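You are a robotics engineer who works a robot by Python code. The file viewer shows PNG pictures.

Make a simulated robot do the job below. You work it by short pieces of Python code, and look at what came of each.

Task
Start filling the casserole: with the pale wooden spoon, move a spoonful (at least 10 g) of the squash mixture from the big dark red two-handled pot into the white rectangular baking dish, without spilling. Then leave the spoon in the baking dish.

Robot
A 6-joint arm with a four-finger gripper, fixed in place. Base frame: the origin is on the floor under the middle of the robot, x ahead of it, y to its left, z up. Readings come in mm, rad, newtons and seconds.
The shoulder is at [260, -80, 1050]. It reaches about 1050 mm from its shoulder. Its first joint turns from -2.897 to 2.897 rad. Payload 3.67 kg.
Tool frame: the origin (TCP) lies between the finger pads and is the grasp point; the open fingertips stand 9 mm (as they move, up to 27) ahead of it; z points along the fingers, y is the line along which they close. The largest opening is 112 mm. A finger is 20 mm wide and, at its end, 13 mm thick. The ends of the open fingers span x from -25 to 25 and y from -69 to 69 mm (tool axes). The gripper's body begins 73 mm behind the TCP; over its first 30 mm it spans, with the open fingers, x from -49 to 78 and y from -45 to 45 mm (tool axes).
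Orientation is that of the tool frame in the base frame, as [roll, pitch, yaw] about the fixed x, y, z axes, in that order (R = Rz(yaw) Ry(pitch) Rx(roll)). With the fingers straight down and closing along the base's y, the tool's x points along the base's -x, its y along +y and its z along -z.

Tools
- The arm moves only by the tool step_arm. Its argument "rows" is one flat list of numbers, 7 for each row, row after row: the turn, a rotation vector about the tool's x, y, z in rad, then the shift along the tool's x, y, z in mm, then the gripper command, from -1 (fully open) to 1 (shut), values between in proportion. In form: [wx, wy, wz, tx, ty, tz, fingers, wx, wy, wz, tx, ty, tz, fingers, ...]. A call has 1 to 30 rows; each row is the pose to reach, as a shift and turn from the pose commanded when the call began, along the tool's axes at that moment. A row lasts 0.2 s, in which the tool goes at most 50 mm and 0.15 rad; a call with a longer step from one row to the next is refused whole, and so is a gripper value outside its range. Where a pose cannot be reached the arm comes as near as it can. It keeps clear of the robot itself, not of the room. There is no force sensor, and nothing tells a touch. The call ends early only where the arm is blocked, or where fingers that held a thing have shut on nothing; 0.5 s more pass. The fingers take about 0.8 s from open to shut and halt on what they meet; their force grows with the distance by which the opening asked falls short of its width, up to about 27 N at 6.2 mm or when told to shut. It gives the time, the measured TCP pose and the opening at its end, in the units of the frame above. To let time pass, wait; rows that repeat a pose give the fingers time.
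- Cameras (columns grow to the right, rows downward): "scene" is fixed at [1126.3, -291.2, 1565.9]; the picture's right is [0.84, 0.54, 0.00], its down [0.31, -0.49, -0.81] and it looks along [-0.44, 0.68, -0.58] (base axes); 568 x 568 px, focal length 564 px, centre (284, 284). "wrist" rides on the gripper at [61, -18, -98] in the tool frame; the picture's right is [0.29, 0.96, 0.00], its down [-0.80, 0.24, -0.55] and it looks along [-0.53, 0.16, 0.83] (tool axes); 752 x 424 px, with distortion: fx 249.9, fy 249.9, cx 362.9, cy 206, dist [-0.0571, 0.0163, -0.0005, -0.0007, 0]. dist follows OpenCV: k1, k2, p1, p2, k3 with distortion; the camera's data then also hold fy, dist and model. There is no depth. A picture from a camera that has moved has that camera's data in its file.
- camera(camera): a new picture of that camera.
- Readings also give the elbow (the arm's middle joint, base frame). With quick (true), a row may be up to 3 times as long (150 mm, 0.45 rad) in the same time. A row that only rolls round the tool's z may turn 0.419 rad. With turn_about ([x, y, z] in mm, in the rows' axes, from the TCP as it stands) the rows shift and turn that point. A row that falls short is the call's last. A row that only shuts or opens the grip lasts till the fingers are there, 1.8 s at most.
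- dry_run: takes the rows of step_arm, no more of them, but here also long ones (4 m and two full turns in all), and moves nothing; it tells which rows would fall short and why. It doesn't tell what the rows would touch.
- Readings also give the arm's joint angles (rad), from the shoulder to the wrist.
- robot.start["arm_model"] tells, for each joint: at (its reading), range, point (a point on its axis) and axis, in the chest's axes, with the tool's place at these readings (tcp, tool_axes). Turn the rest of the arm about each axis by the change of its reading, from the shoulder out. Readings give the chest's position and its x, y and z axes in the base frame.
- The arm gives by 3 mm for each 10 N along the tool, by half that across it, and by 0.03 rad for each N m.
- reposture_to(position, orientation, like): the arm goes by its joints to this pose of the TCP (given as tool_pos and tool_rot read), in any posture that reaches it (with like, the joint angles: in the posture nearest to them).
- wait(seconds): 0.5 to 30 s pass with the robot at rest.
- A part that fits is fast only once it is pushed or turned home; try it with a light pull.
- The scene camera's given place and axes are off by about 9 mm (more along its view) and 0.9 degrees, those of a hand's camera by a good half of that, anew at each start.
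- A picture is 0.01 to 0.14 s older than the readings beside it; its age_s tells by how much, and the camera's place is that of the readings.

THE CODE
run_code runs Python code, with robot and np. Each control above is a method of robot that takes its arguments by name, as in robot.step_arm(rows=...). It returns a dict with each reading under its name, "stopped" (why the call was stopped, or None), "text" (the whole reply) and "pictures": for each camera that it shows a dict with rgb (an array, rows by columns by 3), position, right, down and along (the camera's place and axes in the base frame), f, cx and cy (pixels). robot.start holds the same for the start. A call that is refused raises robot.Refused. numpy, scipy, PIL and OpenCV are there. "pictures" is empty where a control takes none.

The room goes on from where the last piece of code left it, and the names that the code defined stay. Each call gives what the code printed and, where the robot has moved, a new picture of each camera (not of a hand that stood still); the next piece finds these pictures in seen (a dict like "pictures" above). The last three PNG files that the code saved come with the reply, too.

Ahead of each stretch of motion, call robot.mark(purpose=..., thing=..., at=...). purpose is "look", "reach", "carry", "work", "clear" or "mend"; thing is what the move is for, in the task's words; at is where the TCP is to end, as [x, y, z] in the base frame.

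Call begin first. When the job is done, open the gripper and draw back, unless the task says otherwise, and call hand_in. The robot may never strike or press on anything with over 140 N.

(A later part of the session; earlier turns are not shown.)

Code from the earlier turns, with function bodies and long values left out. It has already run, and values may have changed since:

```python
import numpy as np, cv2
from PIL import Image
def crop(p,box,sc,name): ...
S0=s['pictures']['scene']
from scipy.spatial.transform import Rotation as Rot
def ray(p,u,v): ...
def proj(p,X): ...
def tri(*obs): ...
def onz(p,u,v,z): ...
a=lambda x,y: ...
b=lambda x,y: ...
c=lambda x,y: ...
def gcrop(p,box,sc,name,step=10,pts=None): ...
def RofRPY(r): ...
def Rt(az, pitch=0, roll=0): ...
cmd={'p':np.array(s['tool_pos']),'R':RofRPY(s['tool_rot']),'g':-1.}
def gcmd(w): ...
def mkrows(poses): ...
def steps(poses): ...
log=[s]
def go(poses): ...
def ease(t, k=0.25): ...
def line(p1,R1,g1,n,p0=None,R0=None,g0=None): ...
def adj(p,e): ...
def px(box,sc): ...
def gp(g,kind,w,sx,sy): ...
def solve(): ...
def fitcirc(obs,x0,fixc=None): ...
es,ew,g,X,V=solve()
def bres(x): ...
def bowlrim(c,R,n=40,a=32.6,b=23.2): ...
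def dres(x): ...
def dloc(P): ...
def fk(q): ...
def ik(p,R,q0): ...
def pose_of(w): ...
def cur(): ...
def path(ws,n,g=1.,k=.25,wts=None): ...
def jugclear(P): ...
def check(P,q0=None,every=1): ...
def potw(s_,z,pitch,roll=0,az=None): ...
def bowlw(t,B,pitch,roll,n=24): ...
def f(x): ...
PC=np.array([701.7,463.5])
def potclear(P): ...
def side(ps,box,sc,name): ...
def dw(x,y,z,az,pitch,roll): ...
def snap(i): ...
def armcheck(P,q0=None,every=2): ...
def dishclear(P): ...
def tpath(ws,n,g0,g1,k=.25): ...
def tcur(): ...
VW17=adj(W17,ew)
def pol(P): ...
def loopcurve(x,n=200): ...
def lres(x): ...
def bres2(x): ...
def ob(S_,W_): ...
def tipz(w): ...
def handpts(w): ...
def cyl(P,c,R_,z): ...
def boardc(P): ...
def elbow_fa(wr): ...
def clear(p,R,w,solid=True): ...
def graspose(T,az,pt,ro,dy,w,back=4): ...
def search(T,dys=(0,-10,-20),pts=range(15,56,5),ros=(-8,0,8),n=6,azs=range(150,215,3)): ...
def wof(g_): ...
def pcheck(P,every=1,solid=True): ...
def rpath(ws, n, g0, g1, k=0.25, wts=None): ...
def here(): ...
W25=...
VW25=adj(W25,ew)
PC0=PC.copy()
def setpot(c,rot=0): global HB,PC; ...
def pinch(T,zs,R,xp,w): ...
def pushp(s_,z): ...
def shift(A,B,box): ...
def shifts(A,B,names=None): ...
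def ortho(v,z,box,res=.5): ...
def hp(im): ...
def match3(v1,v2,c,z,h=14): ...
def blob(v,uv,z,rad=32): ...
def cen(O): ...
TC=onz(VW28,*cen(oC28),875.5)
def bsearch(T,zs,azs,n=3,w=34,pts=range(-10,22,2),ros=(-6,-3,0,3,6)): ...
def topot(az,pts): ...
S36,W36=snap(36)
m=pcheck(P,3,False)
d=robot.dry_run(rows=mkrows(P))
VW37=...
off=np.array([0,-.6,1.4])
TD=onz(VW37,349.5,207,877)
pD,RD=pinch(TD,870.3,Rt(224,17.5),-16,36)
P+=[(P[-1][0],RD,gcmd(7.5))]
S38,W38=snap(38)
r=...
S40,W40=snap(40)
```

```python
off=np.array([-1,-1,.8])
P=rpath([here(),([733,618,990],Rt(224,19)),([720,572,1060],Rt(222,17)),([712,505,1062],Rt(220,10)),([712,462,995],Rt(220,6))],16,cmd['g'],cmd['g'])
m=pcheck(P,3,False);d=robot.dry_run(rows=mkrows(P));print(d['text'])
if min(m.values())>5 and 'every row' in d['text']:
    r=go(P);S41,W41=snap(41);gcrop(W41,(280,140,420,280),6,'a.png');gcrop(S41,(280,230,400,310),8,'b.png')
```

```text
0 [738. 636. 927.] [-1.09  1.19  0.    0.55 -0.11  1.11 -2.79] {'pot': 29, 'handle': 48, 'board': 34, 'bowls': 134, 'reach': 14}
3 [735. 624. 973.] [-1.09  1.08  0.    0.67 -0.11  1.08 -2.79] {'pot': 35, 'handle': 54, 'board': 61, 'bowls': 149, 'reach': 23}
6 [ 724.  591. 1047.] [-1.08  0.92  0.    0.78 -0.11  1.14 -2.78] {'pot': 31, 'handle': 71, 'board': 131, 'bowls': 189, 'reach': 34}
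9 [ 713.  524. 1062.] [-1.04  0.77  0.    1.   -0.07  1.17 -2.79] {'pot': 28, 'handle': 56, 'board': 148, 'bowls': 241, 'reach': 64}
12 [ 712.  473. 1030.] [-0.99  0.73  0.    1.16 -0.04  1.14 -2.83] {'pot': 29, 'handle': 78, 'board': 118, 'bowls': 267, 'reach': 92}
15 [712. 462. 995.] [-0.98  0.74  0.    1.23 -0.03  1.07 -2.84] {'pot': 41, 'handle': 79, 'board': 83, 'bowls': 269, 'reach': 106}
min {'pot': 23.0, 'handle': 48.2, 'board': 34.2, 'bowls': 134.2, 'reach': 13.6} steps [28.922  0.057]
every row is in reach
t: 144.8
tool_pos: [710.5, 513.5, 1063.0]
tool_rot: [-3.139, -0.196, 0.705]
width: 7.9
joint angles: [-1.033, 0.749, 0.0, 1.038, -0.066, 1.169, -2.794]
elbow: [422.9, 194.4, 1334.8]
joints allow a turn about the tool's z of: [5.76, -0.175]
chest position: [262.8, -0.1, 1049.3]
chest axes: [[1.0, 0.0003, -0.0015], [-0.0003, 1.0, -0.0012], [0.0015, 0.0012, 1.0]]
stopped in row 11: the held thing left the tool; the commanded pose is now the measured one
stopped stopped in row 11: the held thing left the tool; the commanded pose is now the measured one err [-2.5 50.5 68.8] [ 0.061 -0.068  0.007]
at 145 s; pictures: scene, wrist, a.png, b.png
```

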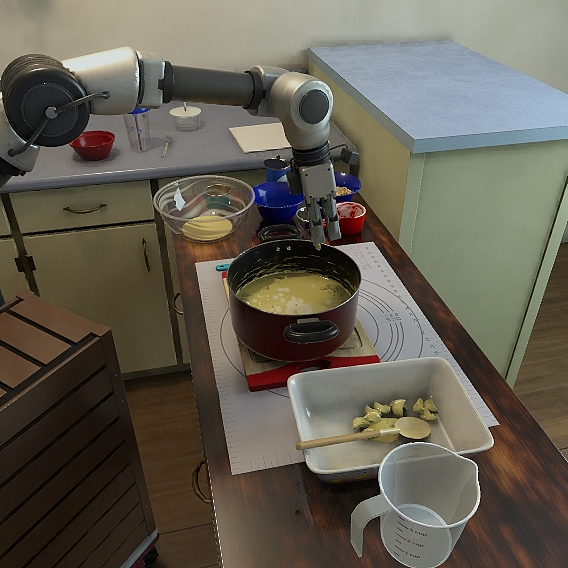

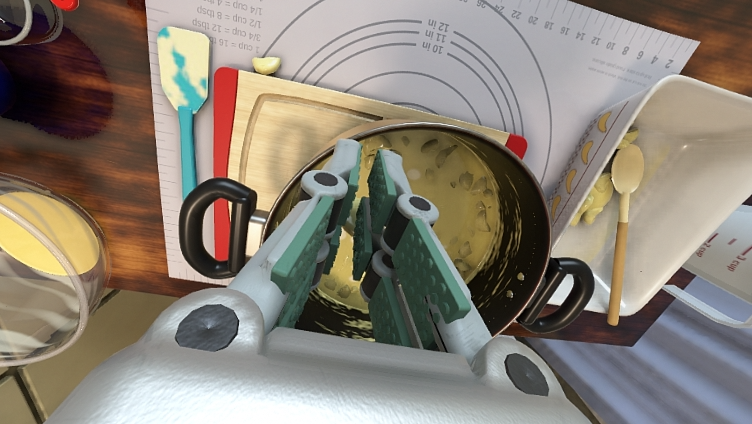

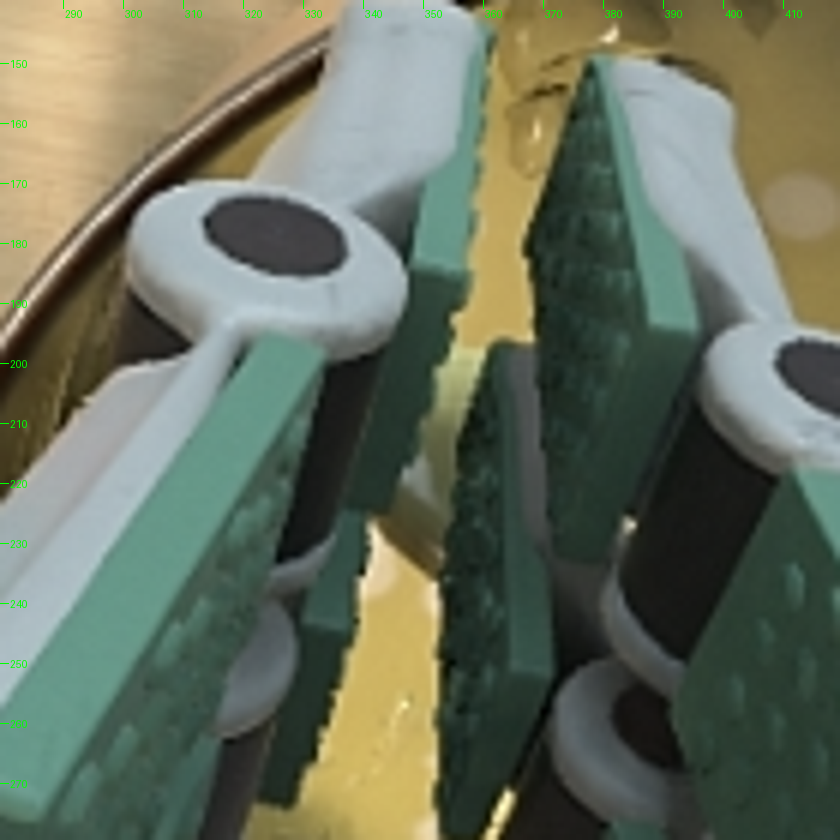

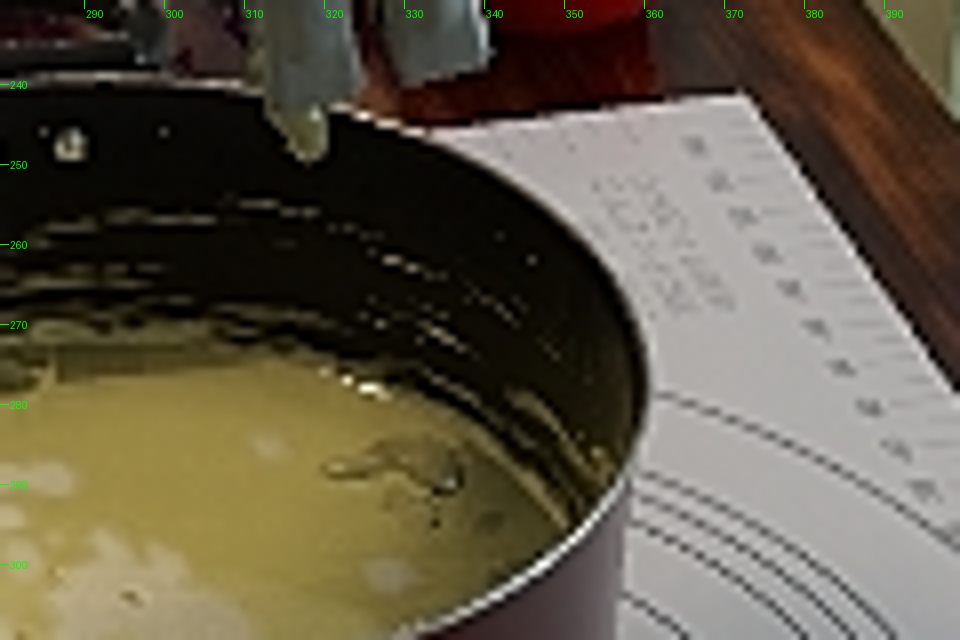

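```python
cmd.update(p=np.array(r['tool_pos']),R=RofRPY(r['tool_rot']))
off=np.array([0,0,0.])
def go(poses):
    r=robot.step_arm(rows=mkrows(poses))
    cmd.update(p=np.array(poses[-1][0],float),R=poses[-1][1],g=poses[-1][2])
    if r['stopped']: cmd.update(p=np.array(r['tool_pos']),R=RofRPY(r['tool_rot']))
    log.append(r)
    print('t',r['t'],r['tool_pos'],r['tool_rot'],'w',r['width'],'stopped',r['stopped'],'err',np.array(r['tool_pos'])-cmd['p'],Rot.from_matrix(RofRPY(r['tool_rot'])@cmd['R'].T).as_rotvec())
    return r
P=rpath([here(),([711,480,1040],Rt(220,8)),([712,465,1000],Rt(220,6))],5,cmd['g'],cmd['g']);pcheck(P,2,False)
r=go(P+[(P[-1][0],P[-1][1],gcmd(40))]);S42,W42=snap(42);gcrop(W42,(280,140,420,280),6,'a.png');gcrop(S42,(250,230,370,320),8,'b.png')
```

```text
0 [ 711.  504. 1059.] [-1.02  0.74  0.    1.06 -0.06  1.17 -2.8 ] {'pot': 32, 'handle': 62, 'board': 146, 'bowls': 252, 'reach': 74}
2 [ 711.  474. 1031.] [-1.    0.72  0.    1.16 -0.04  1.13 -2.83] {'pot': 29, 'handle': 77, 'board': 118, 'bowls': 266, 'reach': 93}
4 [ 712.  465. 1000.] [-0.98  0.74  0.    1.22 -0.03  1.09 -2.84] {'pot': 38, 'handle': 78, 'board': 88, 'bowls': 267, 'reach': 103}
min {'pot': 26.3, 'handle': 62.4, 'board': 88.2, 'bowls': 252.4, 'reach': 74.3} steps [22.186  0.031]
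t 149.8 [714.7, 463.7, 1000.5] [3.137, -0.101, 0.702] w 39.6 stopped None err [ 2.7 -1.3  0.5] [-0.006 -0.     0.003]
at 150 s; pictures: scene, wrist, a.png, b.png
```

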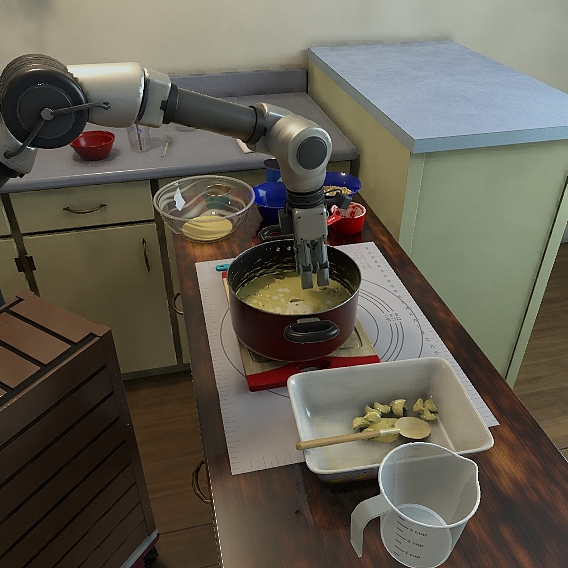

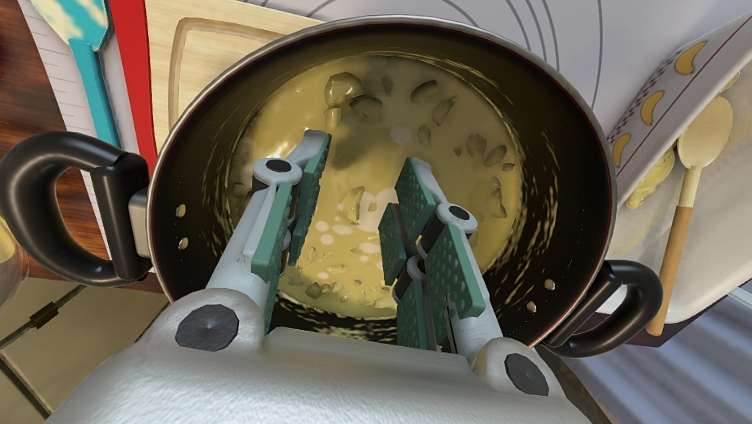

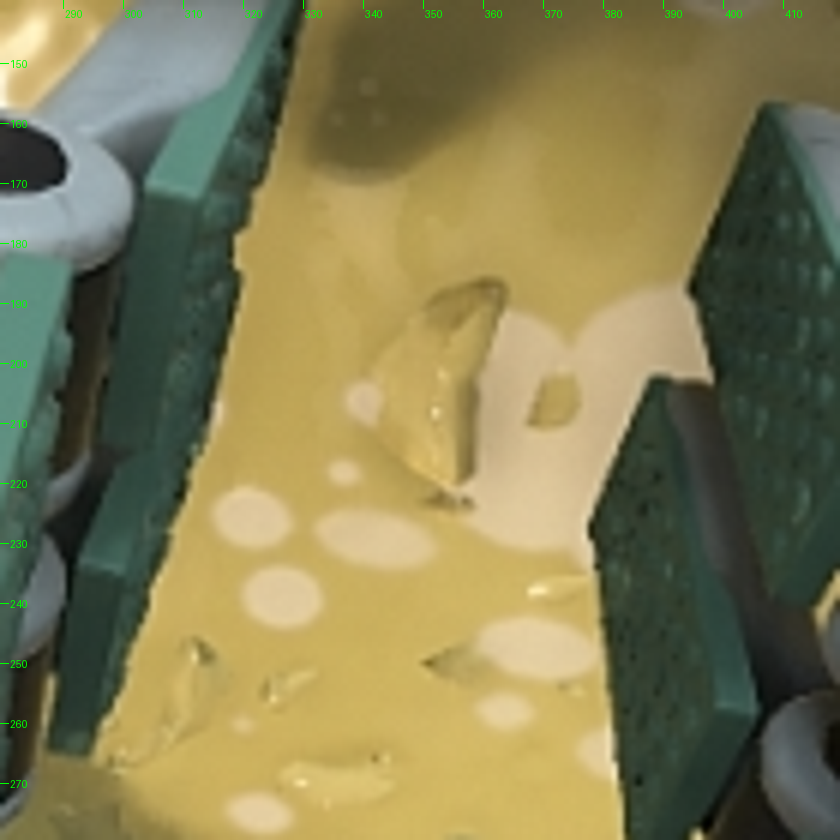

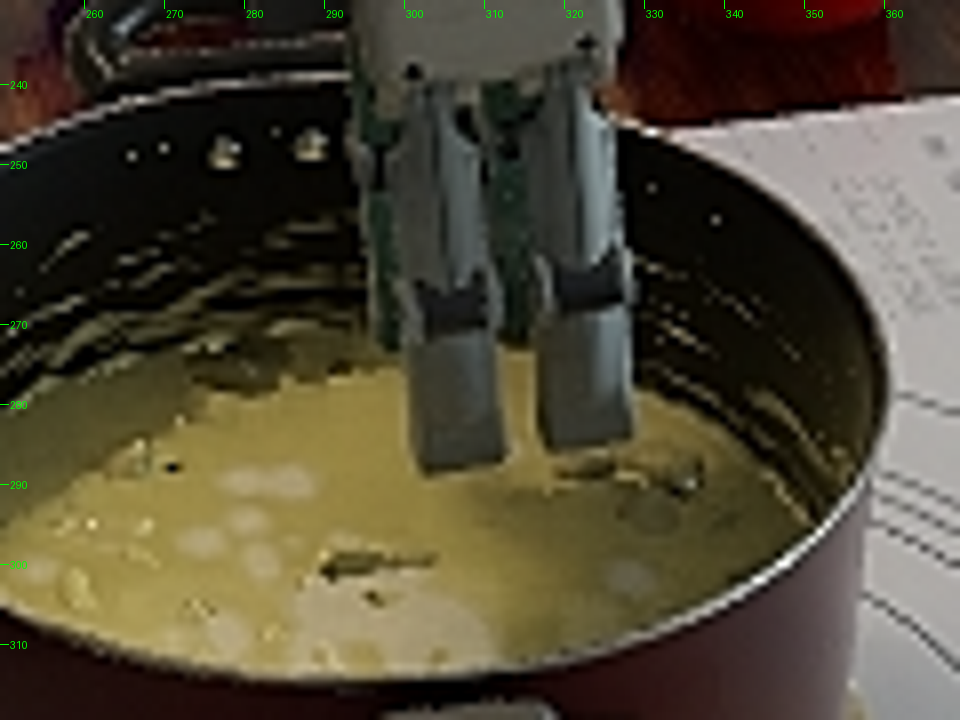

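```python
off=np.array([2.,0,.5]);TC=np.array([685.3,637.6,877.])
pC,RC=pinch(TC,870.3,Rt(224,11.5),-17.5,38);print(pC,clear(pC,RC,42))
P=rpath([here(),([708,495,1060],Rt(221,10)),([700,580,1058],Rt(222,16)),([698,628,985],Rt(224,15)),(pC+[1,1,22],Rt(224,12.3))],16,cmd['g'],gcmd(43))
m=pcheck(P,3,False);d=robot.dry_run(rows=mkrows(P));print(d['text'])
if min(m.values())>3 and 'every row' in d['text']:
    robot.mark(purpose='mend',thing='stray piece of squash on the mat',at=[float(x) for x in pC])
    r=go(P);S43,W43=snap(43);VW43=adj(W43,ew);gcrop(W43,(280,130,420,290),6,'b.png',pts=proj(VW43,np.array([TC,[691.5,616.7,869],[670,638.9,869]])))
```

```text
[695.792 644.534 902.35 ] {'pot': np.float64(39.8787926037821), 'handle': np.float64(30.035951274593828), 'board': np.float64(4.597164359104708), 'bowls': np.float64(80.59674285216434), 'reach': np.float64(6.758307192376492)}
0 [ 714.  466. 1005.] [-0.98  0.74  0.    1.2  -0.03  1.1  -2.84] {'pot': 26, 'handle': 64, 'board': 92, 'bowls': 252, 'reach': 101}
3 [ 709.  485. 1055.] [-1.01  0.71  0.    1.12 -0.05  1.16 -2.83] {'pot': 28, 'handle': 58, 'board': 141, 'bowls': 250, 'reach': 85}
6 [ 702.  555. 1059.] [-1.08  0.8   0.    0.97 -0.1   1.13 -2.76] {'pot': 22, 'handle': 39, 'board': 143, 'bowls': 197, 'reach': 58}
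9 [ 699.  611. 1025.] [-1.12  0.98  0.    0.72 -0.1   1.19 -2.76] {'pot': 35, 'handle': 63, 'board': 109, 'bowls': 137, 'reach': 27}
12 [697. 639. 953.] [-1.13  1.16  0.    0.54 -0.09  1.22 -2.76] {'pot': 41, 'handle': 38, 'board': 37, 'bowls': 95, 'reach': 13}
15 [697. 646. 924.] [-1.13  1.26  0.    0.39 -0.08  1.29 -2.77] {'pot': 43, 'handle': 34, 'board': 12, 'bowls': 82, 'reach': 6}
min {'pot': 19.1, 'handle': 34.3, 'board': 11.6, 'bowls': 81.8, 'reach': 6.0} steps [29.92  0.04]
every row is in reach
t 153.8 [696.4, 646.7, 924.6] [-3.139, -0.216, 0.766] w 43.3 stopped None err [1.608 1.166 0.75 ] [ 0.003  0.001 -0.001]
at 154 s; pictures: scene, wrist, b.png
```

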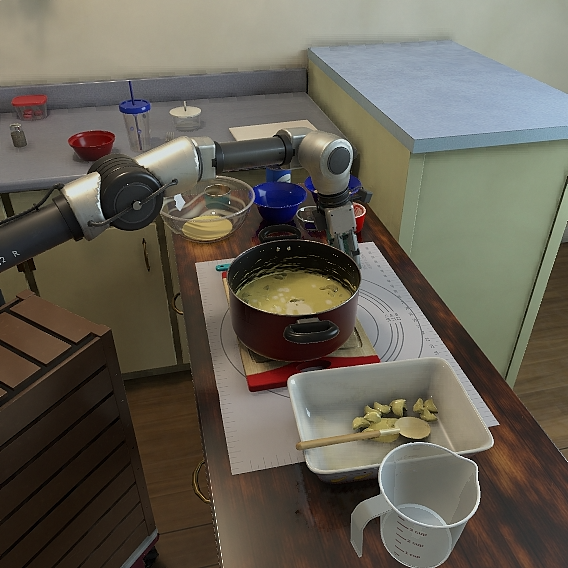

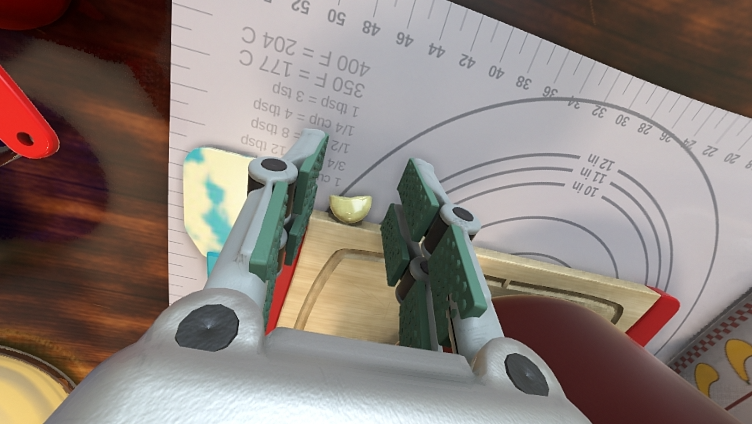

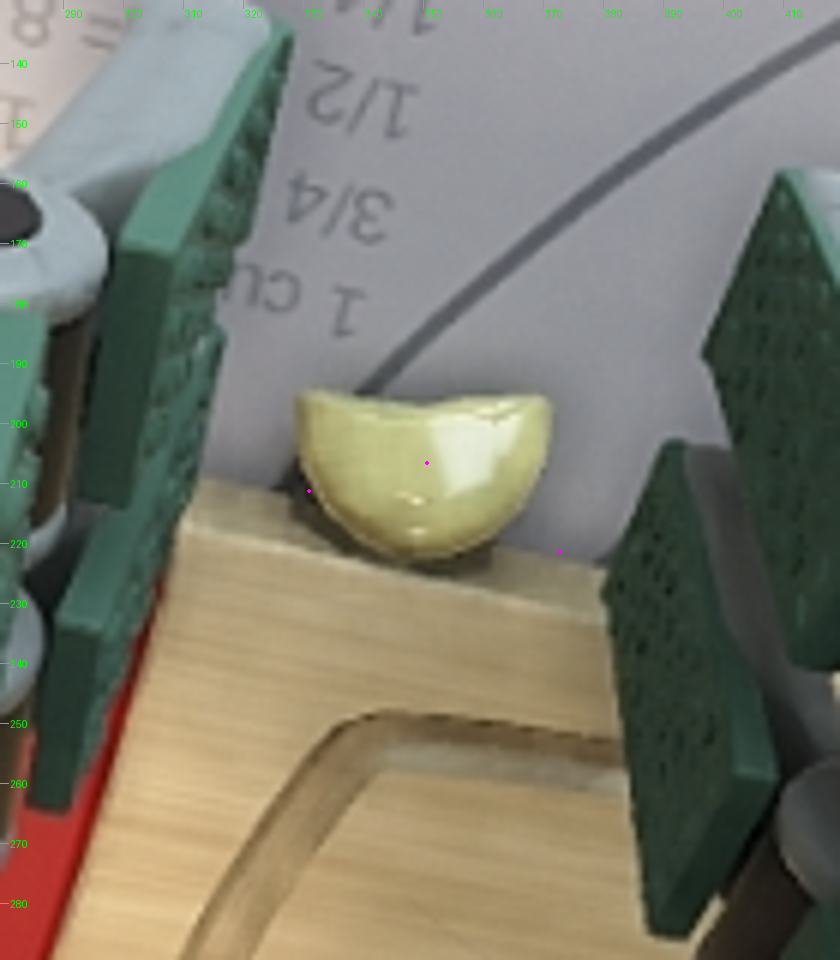

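```python
off=np.array([1.6,1.,.8])
pC,RC=pinch(TC,869.8,Rt(224,11.2),-16.5,38);print(pC,clear(pC,RC,42))
P=line(pC-off,RC,gcmd(41),4);P+=[(P[-1][0],RC,gcmd(7))]
r=go(P);S44,W44=snap(44);gcrop(W44,(280,140,420,280),6,'a.png')
if r['width']>8.6:
    robot.mark(purpose='mend',thing='stray piece of squash back into the pot',at=[705,470,1000])
    r=go(line(cmd['p']+[1,0,22],Rt(224,12.3),cmd['g'],3));S45,W45=snap(45);gcrop(W45,(280,140,420,280),6,'b.png')
```

```text
[695.187 643.951 901.749] {'pot': np.float64(39.66442263129097), 'handle': np.float64(29.68487704400308), 'board': np.float64(3.6022333209995243), 'bowls': np.float64(80.5910872845489), 'reach': np.float64(6.435120181048092)}
t 156.3 [694.0, 641.9, 901.7] [3.142, -0.193, 0.766] w 5.8 stopped None err [ 0.413 -1.051  0.751] [-0.001  0.002 -0.002]
at 156 s; pictures: scene, wrist, a.png
```

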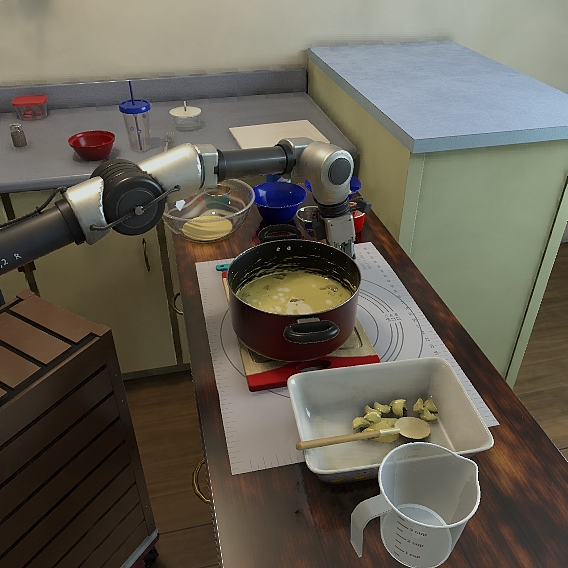

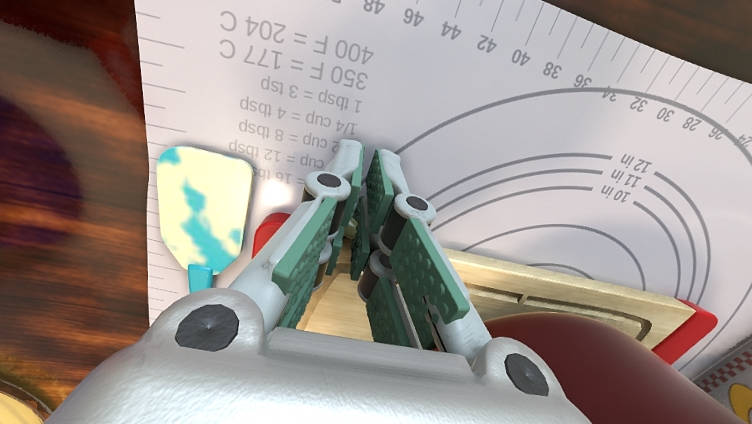

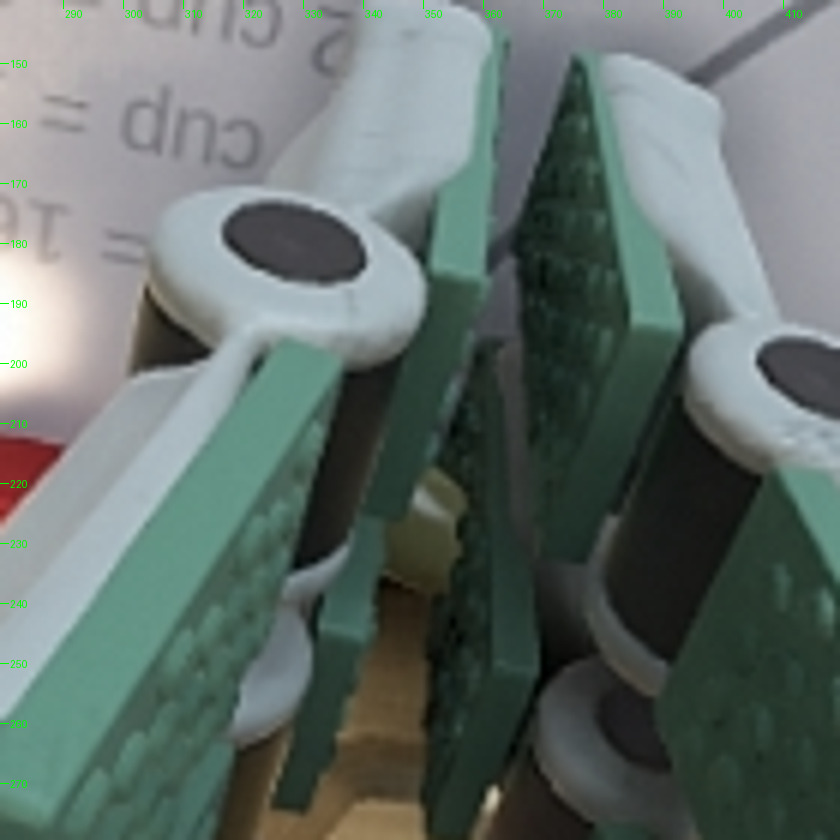

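```python
r=go(line(cmd['p']+[3,3,15],Rt(224,12.6),cmd['g'],3));S45,W45=snap(45);gcrop(W45,(280,140,420,280),6,'b.png',pts=proj(adj(W45,ew),np.array([TC])))
```

```text
t 160.5 [697.4, 645.1, 915.7] [-3.139, -0.219, 0.763] w 8.1 stopped None err [ 0.813 -0.851 -0.249] [ 0.001  0.002 -0.004]
at 161 s; pictures: scene, wrist, b.png
```

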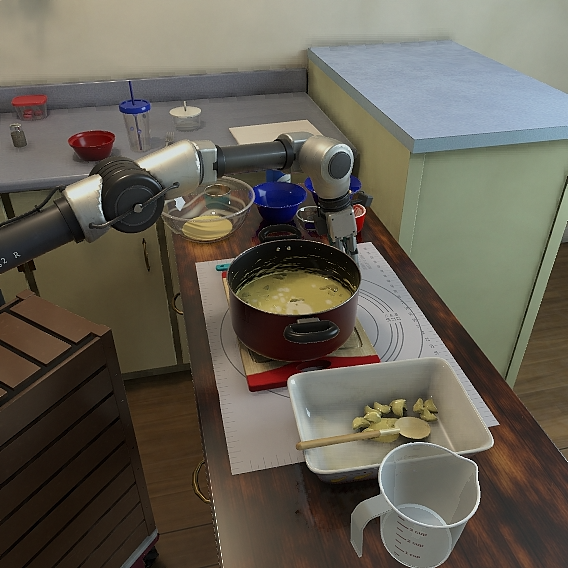

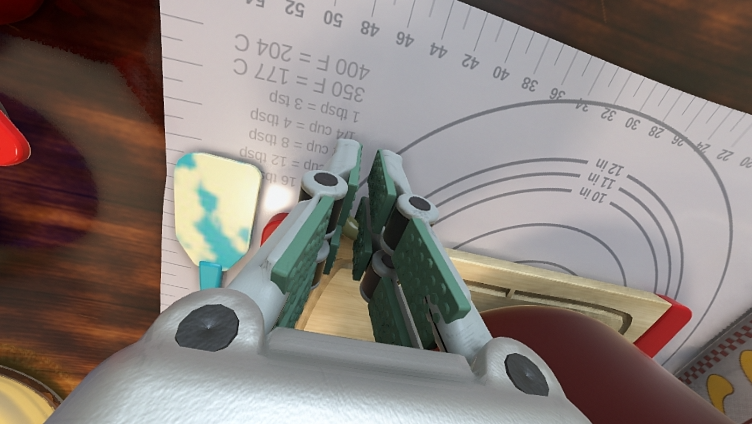

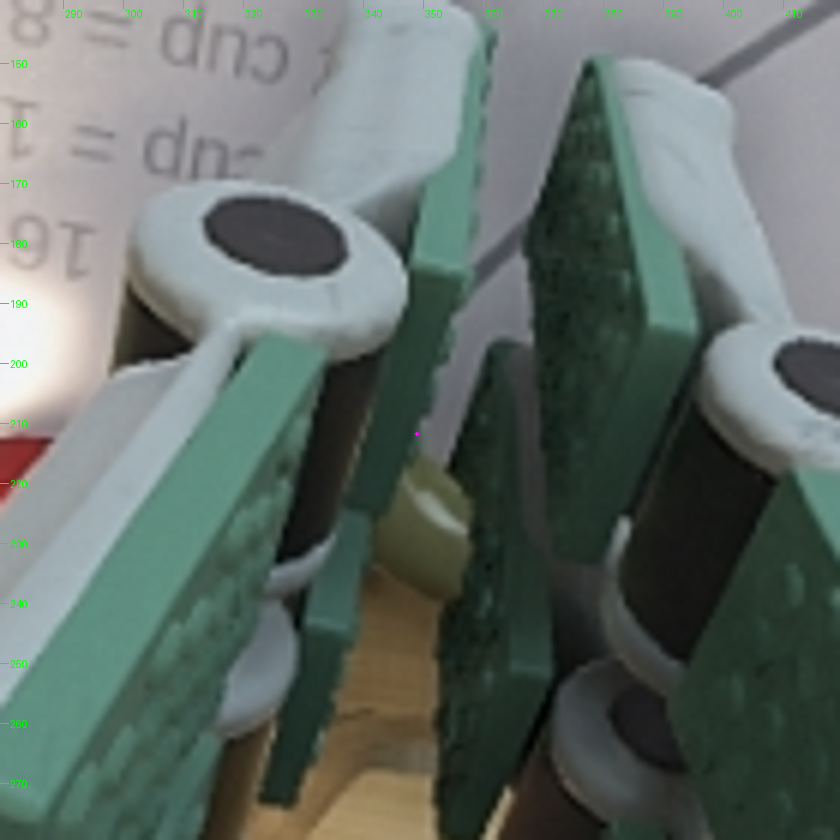

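```python
off=np.array([1.2,-.6,.3])
S46,W46=snap(46);gcrop(W46,(280,140,420,280),5,'a.png')
P=rpath([here(),([698,622,990],Rt(222,15)),([698,572,1060],Rt(215,15)),([700,505,1062],Rt(200,9)),([700,465,1000],Rt(185,5))],16,cmd['g'],cmd['g'])
m=pcheck(P,4,False);d=robot.dry_run(rows=mkrows(P));print(d['text'])
if min(m.values())>5 and 'every row' in d['text']:
    robot.mark(purpose='mend',thing='stray piece of squash back into the pot',at=[700,465,1000])
    r=go(P);S47,W47=snap(47);gcrop(W47,(280,140,420,280),5,'b.png');gcrop(S47,(250,230,370,320),8,'c.png')
```

```text
0 [698. 645. 920.] [-1.13  1.24  0.    0.45 -0.08  1.24 -2.76] {'pot': 41, 'handle': 33, 'board': 9, 'bowls': 100, 'reach': 9}
4 [698. 622. 990.] [-1.12  1.04  0.    0.68 -0.11  1.18 -2.72] {'pot': 43, 'handle': 54, 'board': 75, 'bowls': 130, 'reach': 24}
8 [ 698.  558. 1061.] [-1.09  0.82  0.    0.93 -0.13  1.18 -2.58] {'pot': 24, 'handle': 43, 'board': 146, 'bowls': 208, 'reach': 51}
12 [ 700.  477. 1035.] [-1.03  0.73  0.    1.14 -0.09  1.2  -2.27] {'pot': 34, 'handle': 60, 'board': 123, 'bowls': 262, 'reach': 86}
15 [ 700.  465. 1000.] [-1.01  0.74  0.    1.21 -0.08  1.14 -2.19] {'pot': 42, 'handle': 63, 'board': 89, 'bowls': 263, 'reach': 100}
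min {'pot': 24.1, 'handle': 32.5, 'board': 9.0, 'bowls': 99.7, 'reach': 8.5} steps [29.808  0.114]
every row is in reach
t 167.7 [698.6, 462.8, 999.0] [3.14, -0.086, 0.087] w 8.1 stopped None err [-0.2 -2.8 -0.7] [-0.002  0.001 -0.   ]
at 168 s; pictures: scene, wrist, a.png, b.png, c.png
```

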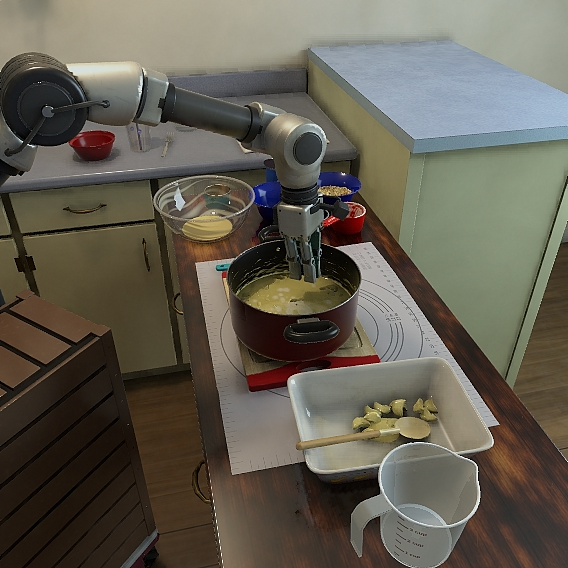

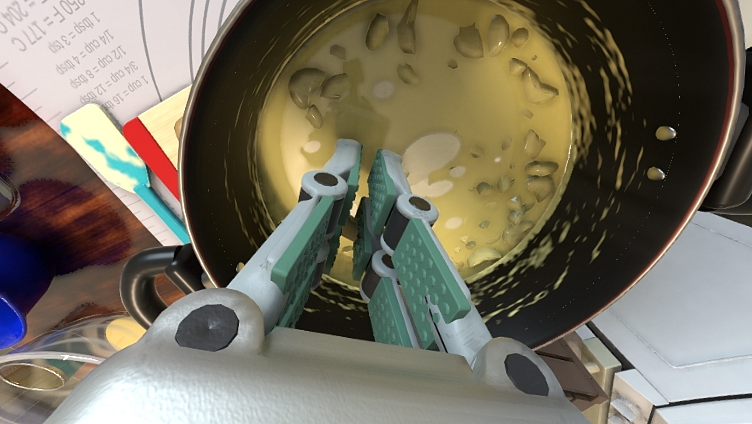

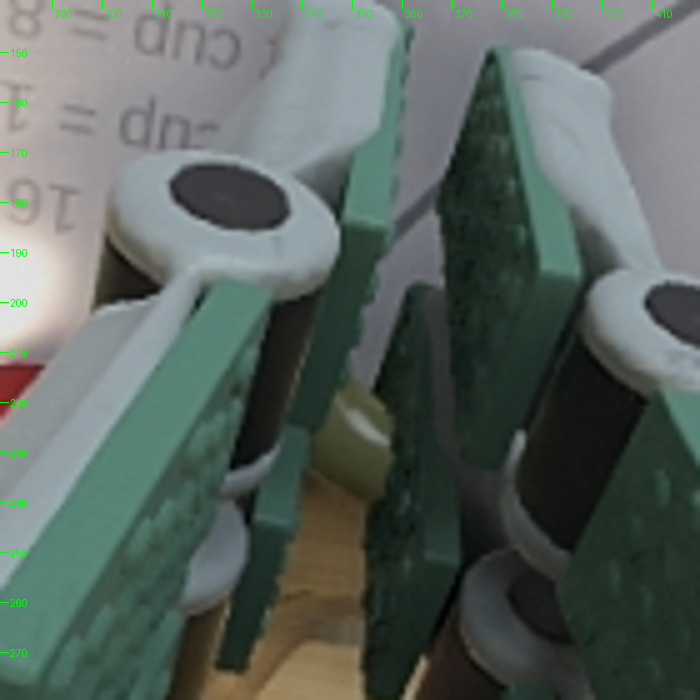

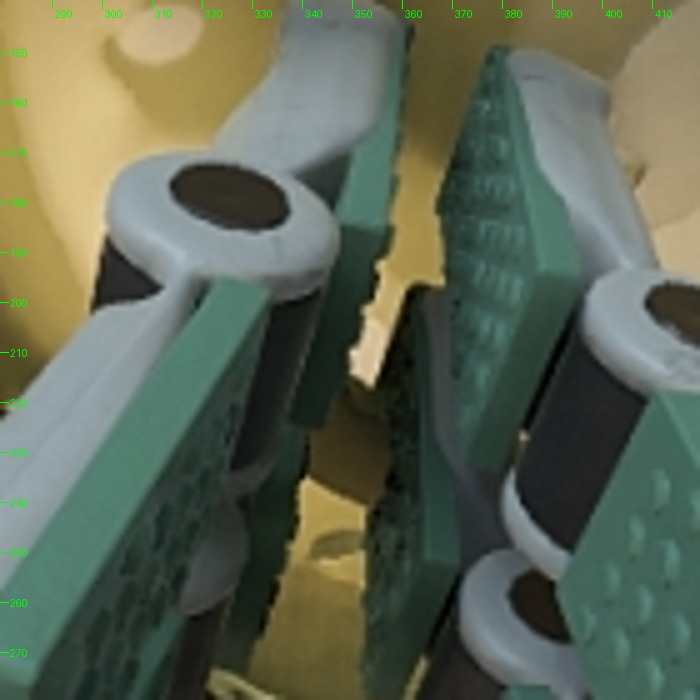

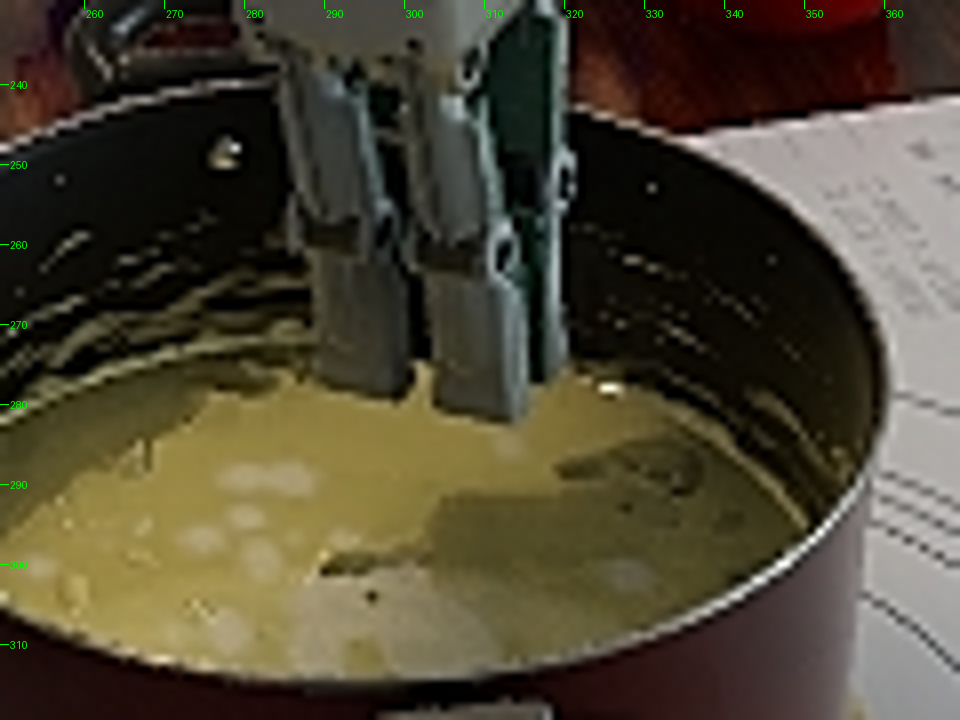

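```python
r=go([(cmd['p'],cmd['R'],gcmd(36))]);S48,W48=snap(48);gcrop(W48,(280,140,420,280),5,'a.png')
Image.fromarray(np.vstack([np.hstack([ortho(v,875,(400,350,1000,900),1.) for v in row]) for row in [(VW25,adj(W41,ew)),(adj(W43,ew),VW17)]])).save('b.png')
gcrop(W25,(0,0,480,260),2.6,'c.png',step=40)
```

```text
t 171.5 [698.7, 463.3, 999.2] [3.138, -0.085, 0.089] w 35.7 stopped None err [-0.1 -2.3 -0.5] [-0.004  0.002  0.001]
at 172 s; pictures: scene, wrist, a.png, b.png, c.png
```

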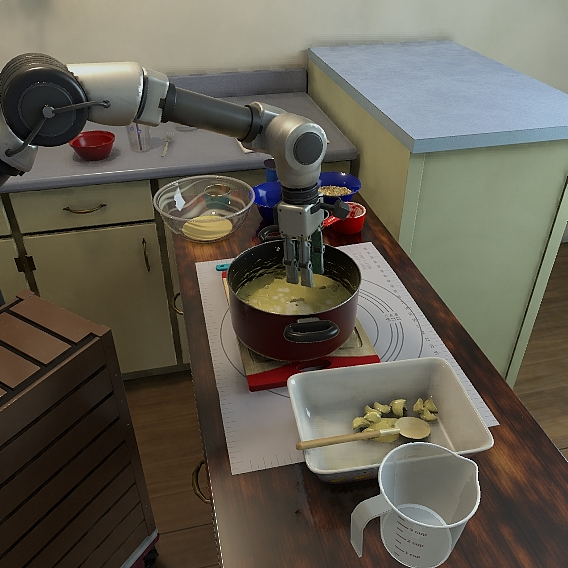

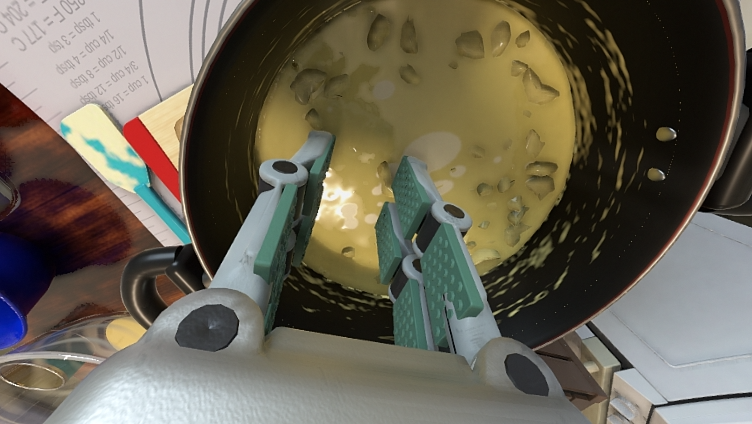

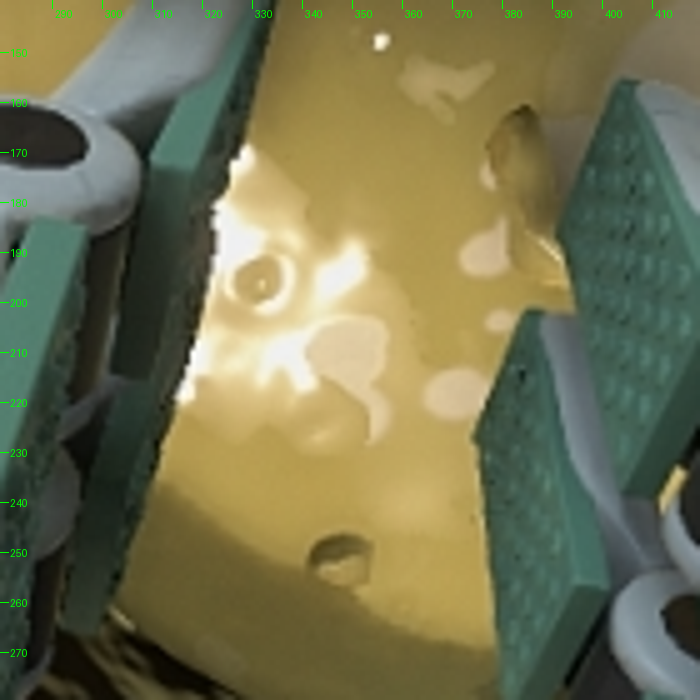

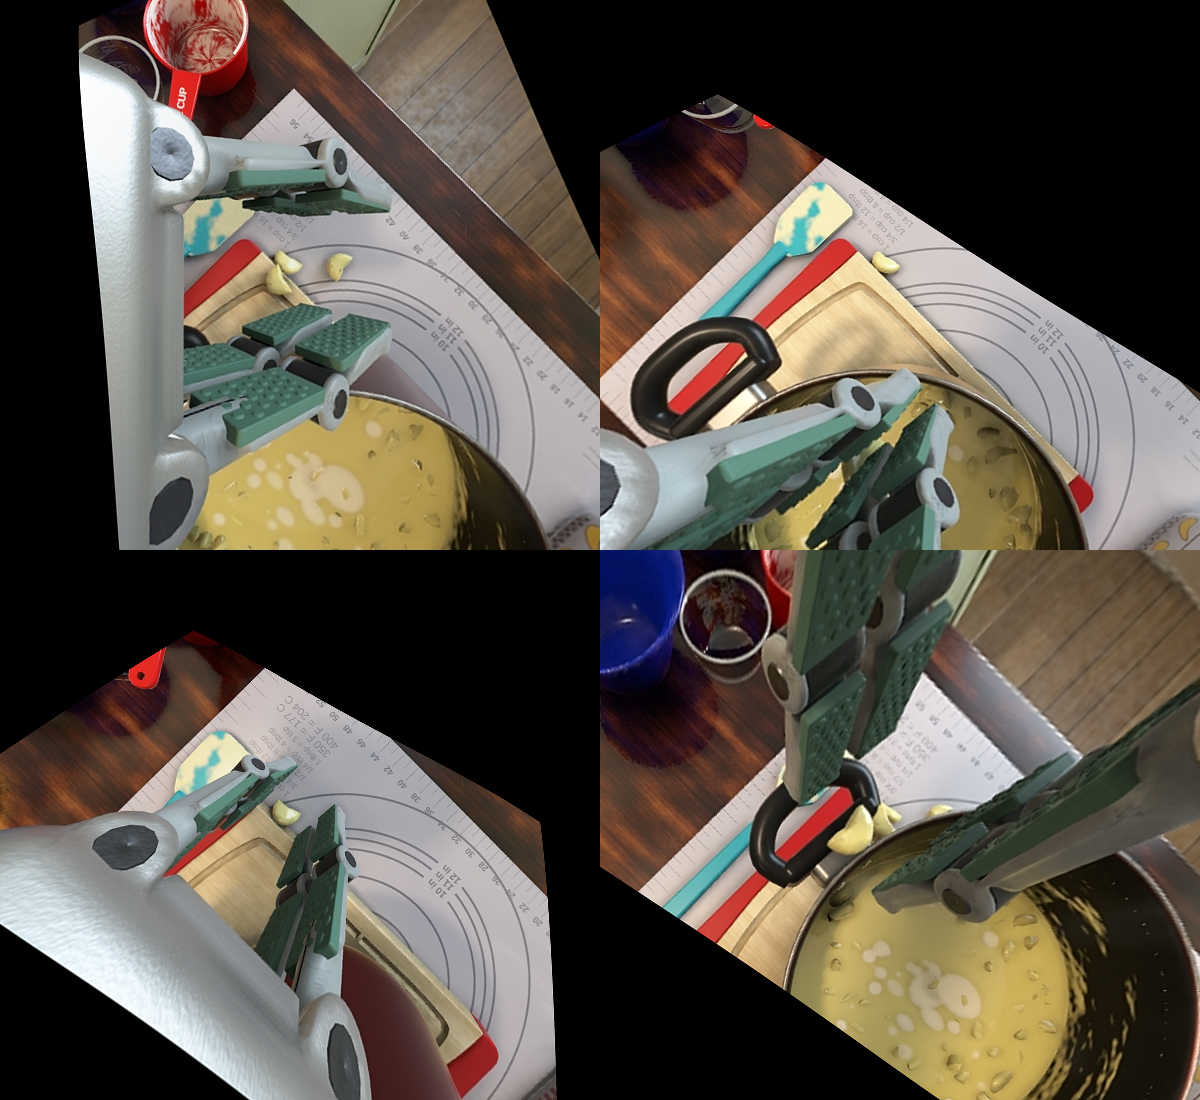

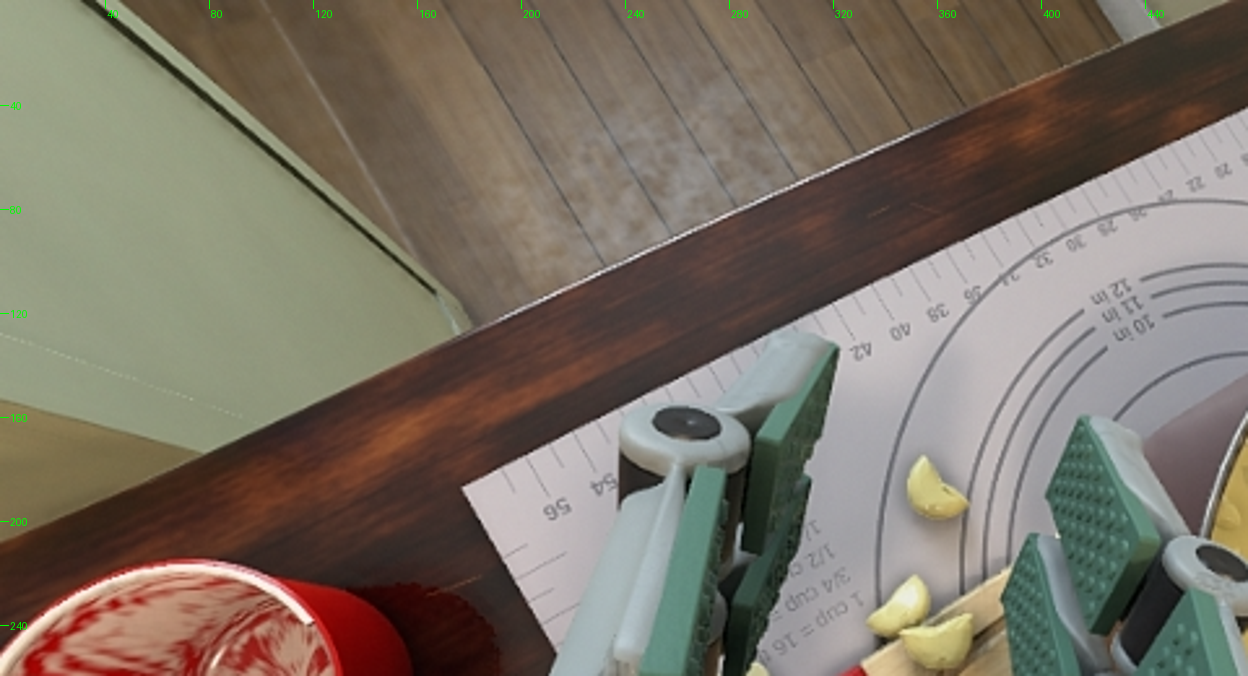

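```python
off=np.array([.5,-1.5,0]);bd=(PC0-PC)/np.linalg.norm(PC0-PC);azb=np.degrees(np.arctan2(bd[1],bd[0]));Rq=Rt(azb,-10);PC1=PC.copy()
def backp(s_,z): return np.r_[PC1+s_*bd,z]+Rq@[0,2.3,0]
P=rpath([here(),(backp(68,988),Rq),(backp(86,985),Rq),(backp(131,985),Rq)],28,cmd['g'],gcmd(20),k=.12,wts=[1,4,5.5])
P=[(p,R,gcmd(max(20,36-4*(i+1)))) for i,(p,R,_) in enumerate(P)]
m=pcheck(P,3,False);d=robot.dry_run(rows=mkrows(P));print(d['text'])
if steps(P)[1]<.15 and 'every row' in d['text']:
    robot.mark(purpose='mend',thing='pot back to its place',at=[float(x) for x in backp(131,985)])
    r=go(P);S49,W49=snap(49);shifts(S0,S49,['pothandle','rimL','rimR','boardL','boardR','dish','spat']);side([S0,S49],(205,215,395,420),4,'a.png')
```

```text
0 [ 699.  464. 1000.] [-1.01  0.74  0.    1.22 -0.07  1.13 -2.16] {'pot': 31, 'handle': 54, 'board': 87, 'bowls': 252, 'reach': 102}
3 [699. 465. 998.] [-1.    0.73  0.    1.23 -0.02  1.1  -1.75] {'pot': 35, 'handle': 63, 'board': 87, 'bowls': 251, 'reach': 106}
6 [699. 468. 996.] [-0.98  0.73  0.    1.23  0.04  1.07 -1.3 ] {'pot': 31, 'handle': 69, 'board': 83, 'bowls': 252, 'reach': 110}
9 [699. 473. 993.] [-0.97  0.73  0.    1.23  0.09  1.06 -0.96] {'pot': 28, 'handle': 59, 'board': 80, 'bowls': 251, 'reach': 111}
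12 [699. 480. 991.] [-0.97  0.74  0.    1.21  0.11  1.05 -0.75] {'pot': 24, 'handle': 52, 'board': 76, 'bowls': 240, 'reach': 109}
15 [698. 489. 987.] [-0.97  0.76  0.    1.18  0.12  1.06 -0.69] {'pot': 16, 'handle': 45, 'board': 73, 'bowls': 230, 'reach': 103}
18 [697. 511. 985.] [-0.99  0.81  0.    1.1   0.11  1.09 -0.66] {'pot': 0, 'handle': 30, 'board': 71, 'bowls': 209, 'reach': 87}
21 [697. 529. 985.] [-1.01  0.85  0.    1.02  0.11  1.13 -0.64] {'pot': -4, 'handle': 23, 'board': 71, 'bowls': 192, 'reach': 74}
24 [696. 544. 985.] [-1.02  0.89  0.    0.95  0.11  1.16 -0.63] {'pot': -11, 'handle': 22, 'board': 71, 'bowls': 178, 'reach': 63}
27 [696. 550. 985.] [-1.02  0.9   0.    0.92  0.1   1.17 -0.62] {'pot': -6, 'handle': 22, 'board': 71, 'bowls': 173, 'reach': 59}
min {'pot': -10.7, 'handle': 21.7, 'board': 70.8, 'bowls': 173.3, 'reach': 58.7} steps [8.099 0.192]
every row is in reach
at 172 s; pictures: scene, wrist
```

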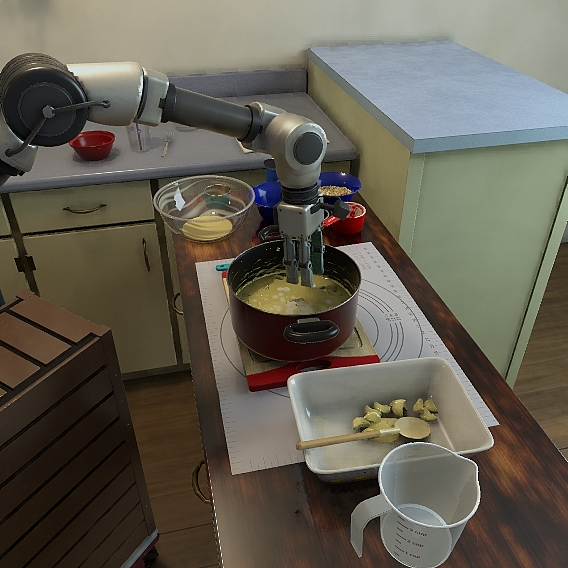

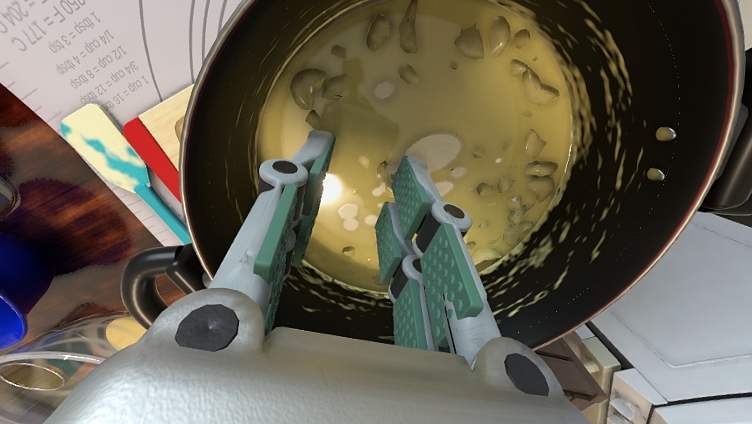

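```python
Pa=rpath([here(),(backp(80,985),Rq)],15,cmd['g'],gcmd(20),k=.2)
p_s=cmd['p'].copy();p_m=backp(80,985)-off
Pa=[(p_s+(p_m-p_s)*((i+1)/15)**1.5,R,gcmd(max(20,36-4*(i+1)))) for i,(_,R,_g) in enumerate(Pa)]
ss=80+np.cumsum([4]+[4.4]*9+[3.8,2.5,1.1]);print(ss)
P=Pa+[(backp(s_,985)-off,Rq,gcmd(20)) for s_ in ss]
print(steps(P));d=robot.dry_run(rows=mkrows(P));print(d['text'])
if steps(P)[1]<.15 and 'every row' in d['text']:
    robot.mark(purpose='mend',thing='pot back to its place',at=[float(x) for x in backp(131,985)])
    r=go(P);S49,W49=snap(49);shifts(S0,S49,['pothandle','rimL','rimR','boardL','boardR','dish','spat']);side([S0,S49],(205,215,395,420),4,'a.png')
```

```text
[ 84.   88.4  92.8  97.2 101.6 106.  110.4 114.8 119.2 123.6 127.4 129.9 131. ]
(np.float64(4.400000000000052), 0.13636955985878602)
every row is in reach
t 177.9 [697.9, 548.6, 983.6] [3.139, 0.165, -1.534] w 20.5 stopped None err [ 2.493 -2.7   -1.4  ] [-0.01   0.002 -0.003]
pothandle [-1.38 -0.48] 0.955 [-2.5 -0.1]
rimL [-0.23 -0.6 ] 0.984 [-1.4  1.4]
rimR [-0.31  0.12] 0.986 [-0.3 -0.7]
boardL [-0.24 -1.25] 0.972 [-2.   2.3]
boardR [-0.11 -0.79] 0.996 [-1.   1.8]
dish [0.04 0.12] 0.999 [ 0.1 -0.2]
spat [ 0.05 -0.15] 0.993 [-0.3  0.6]
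at 178 s; pictures: scene, wrist, a.png
```

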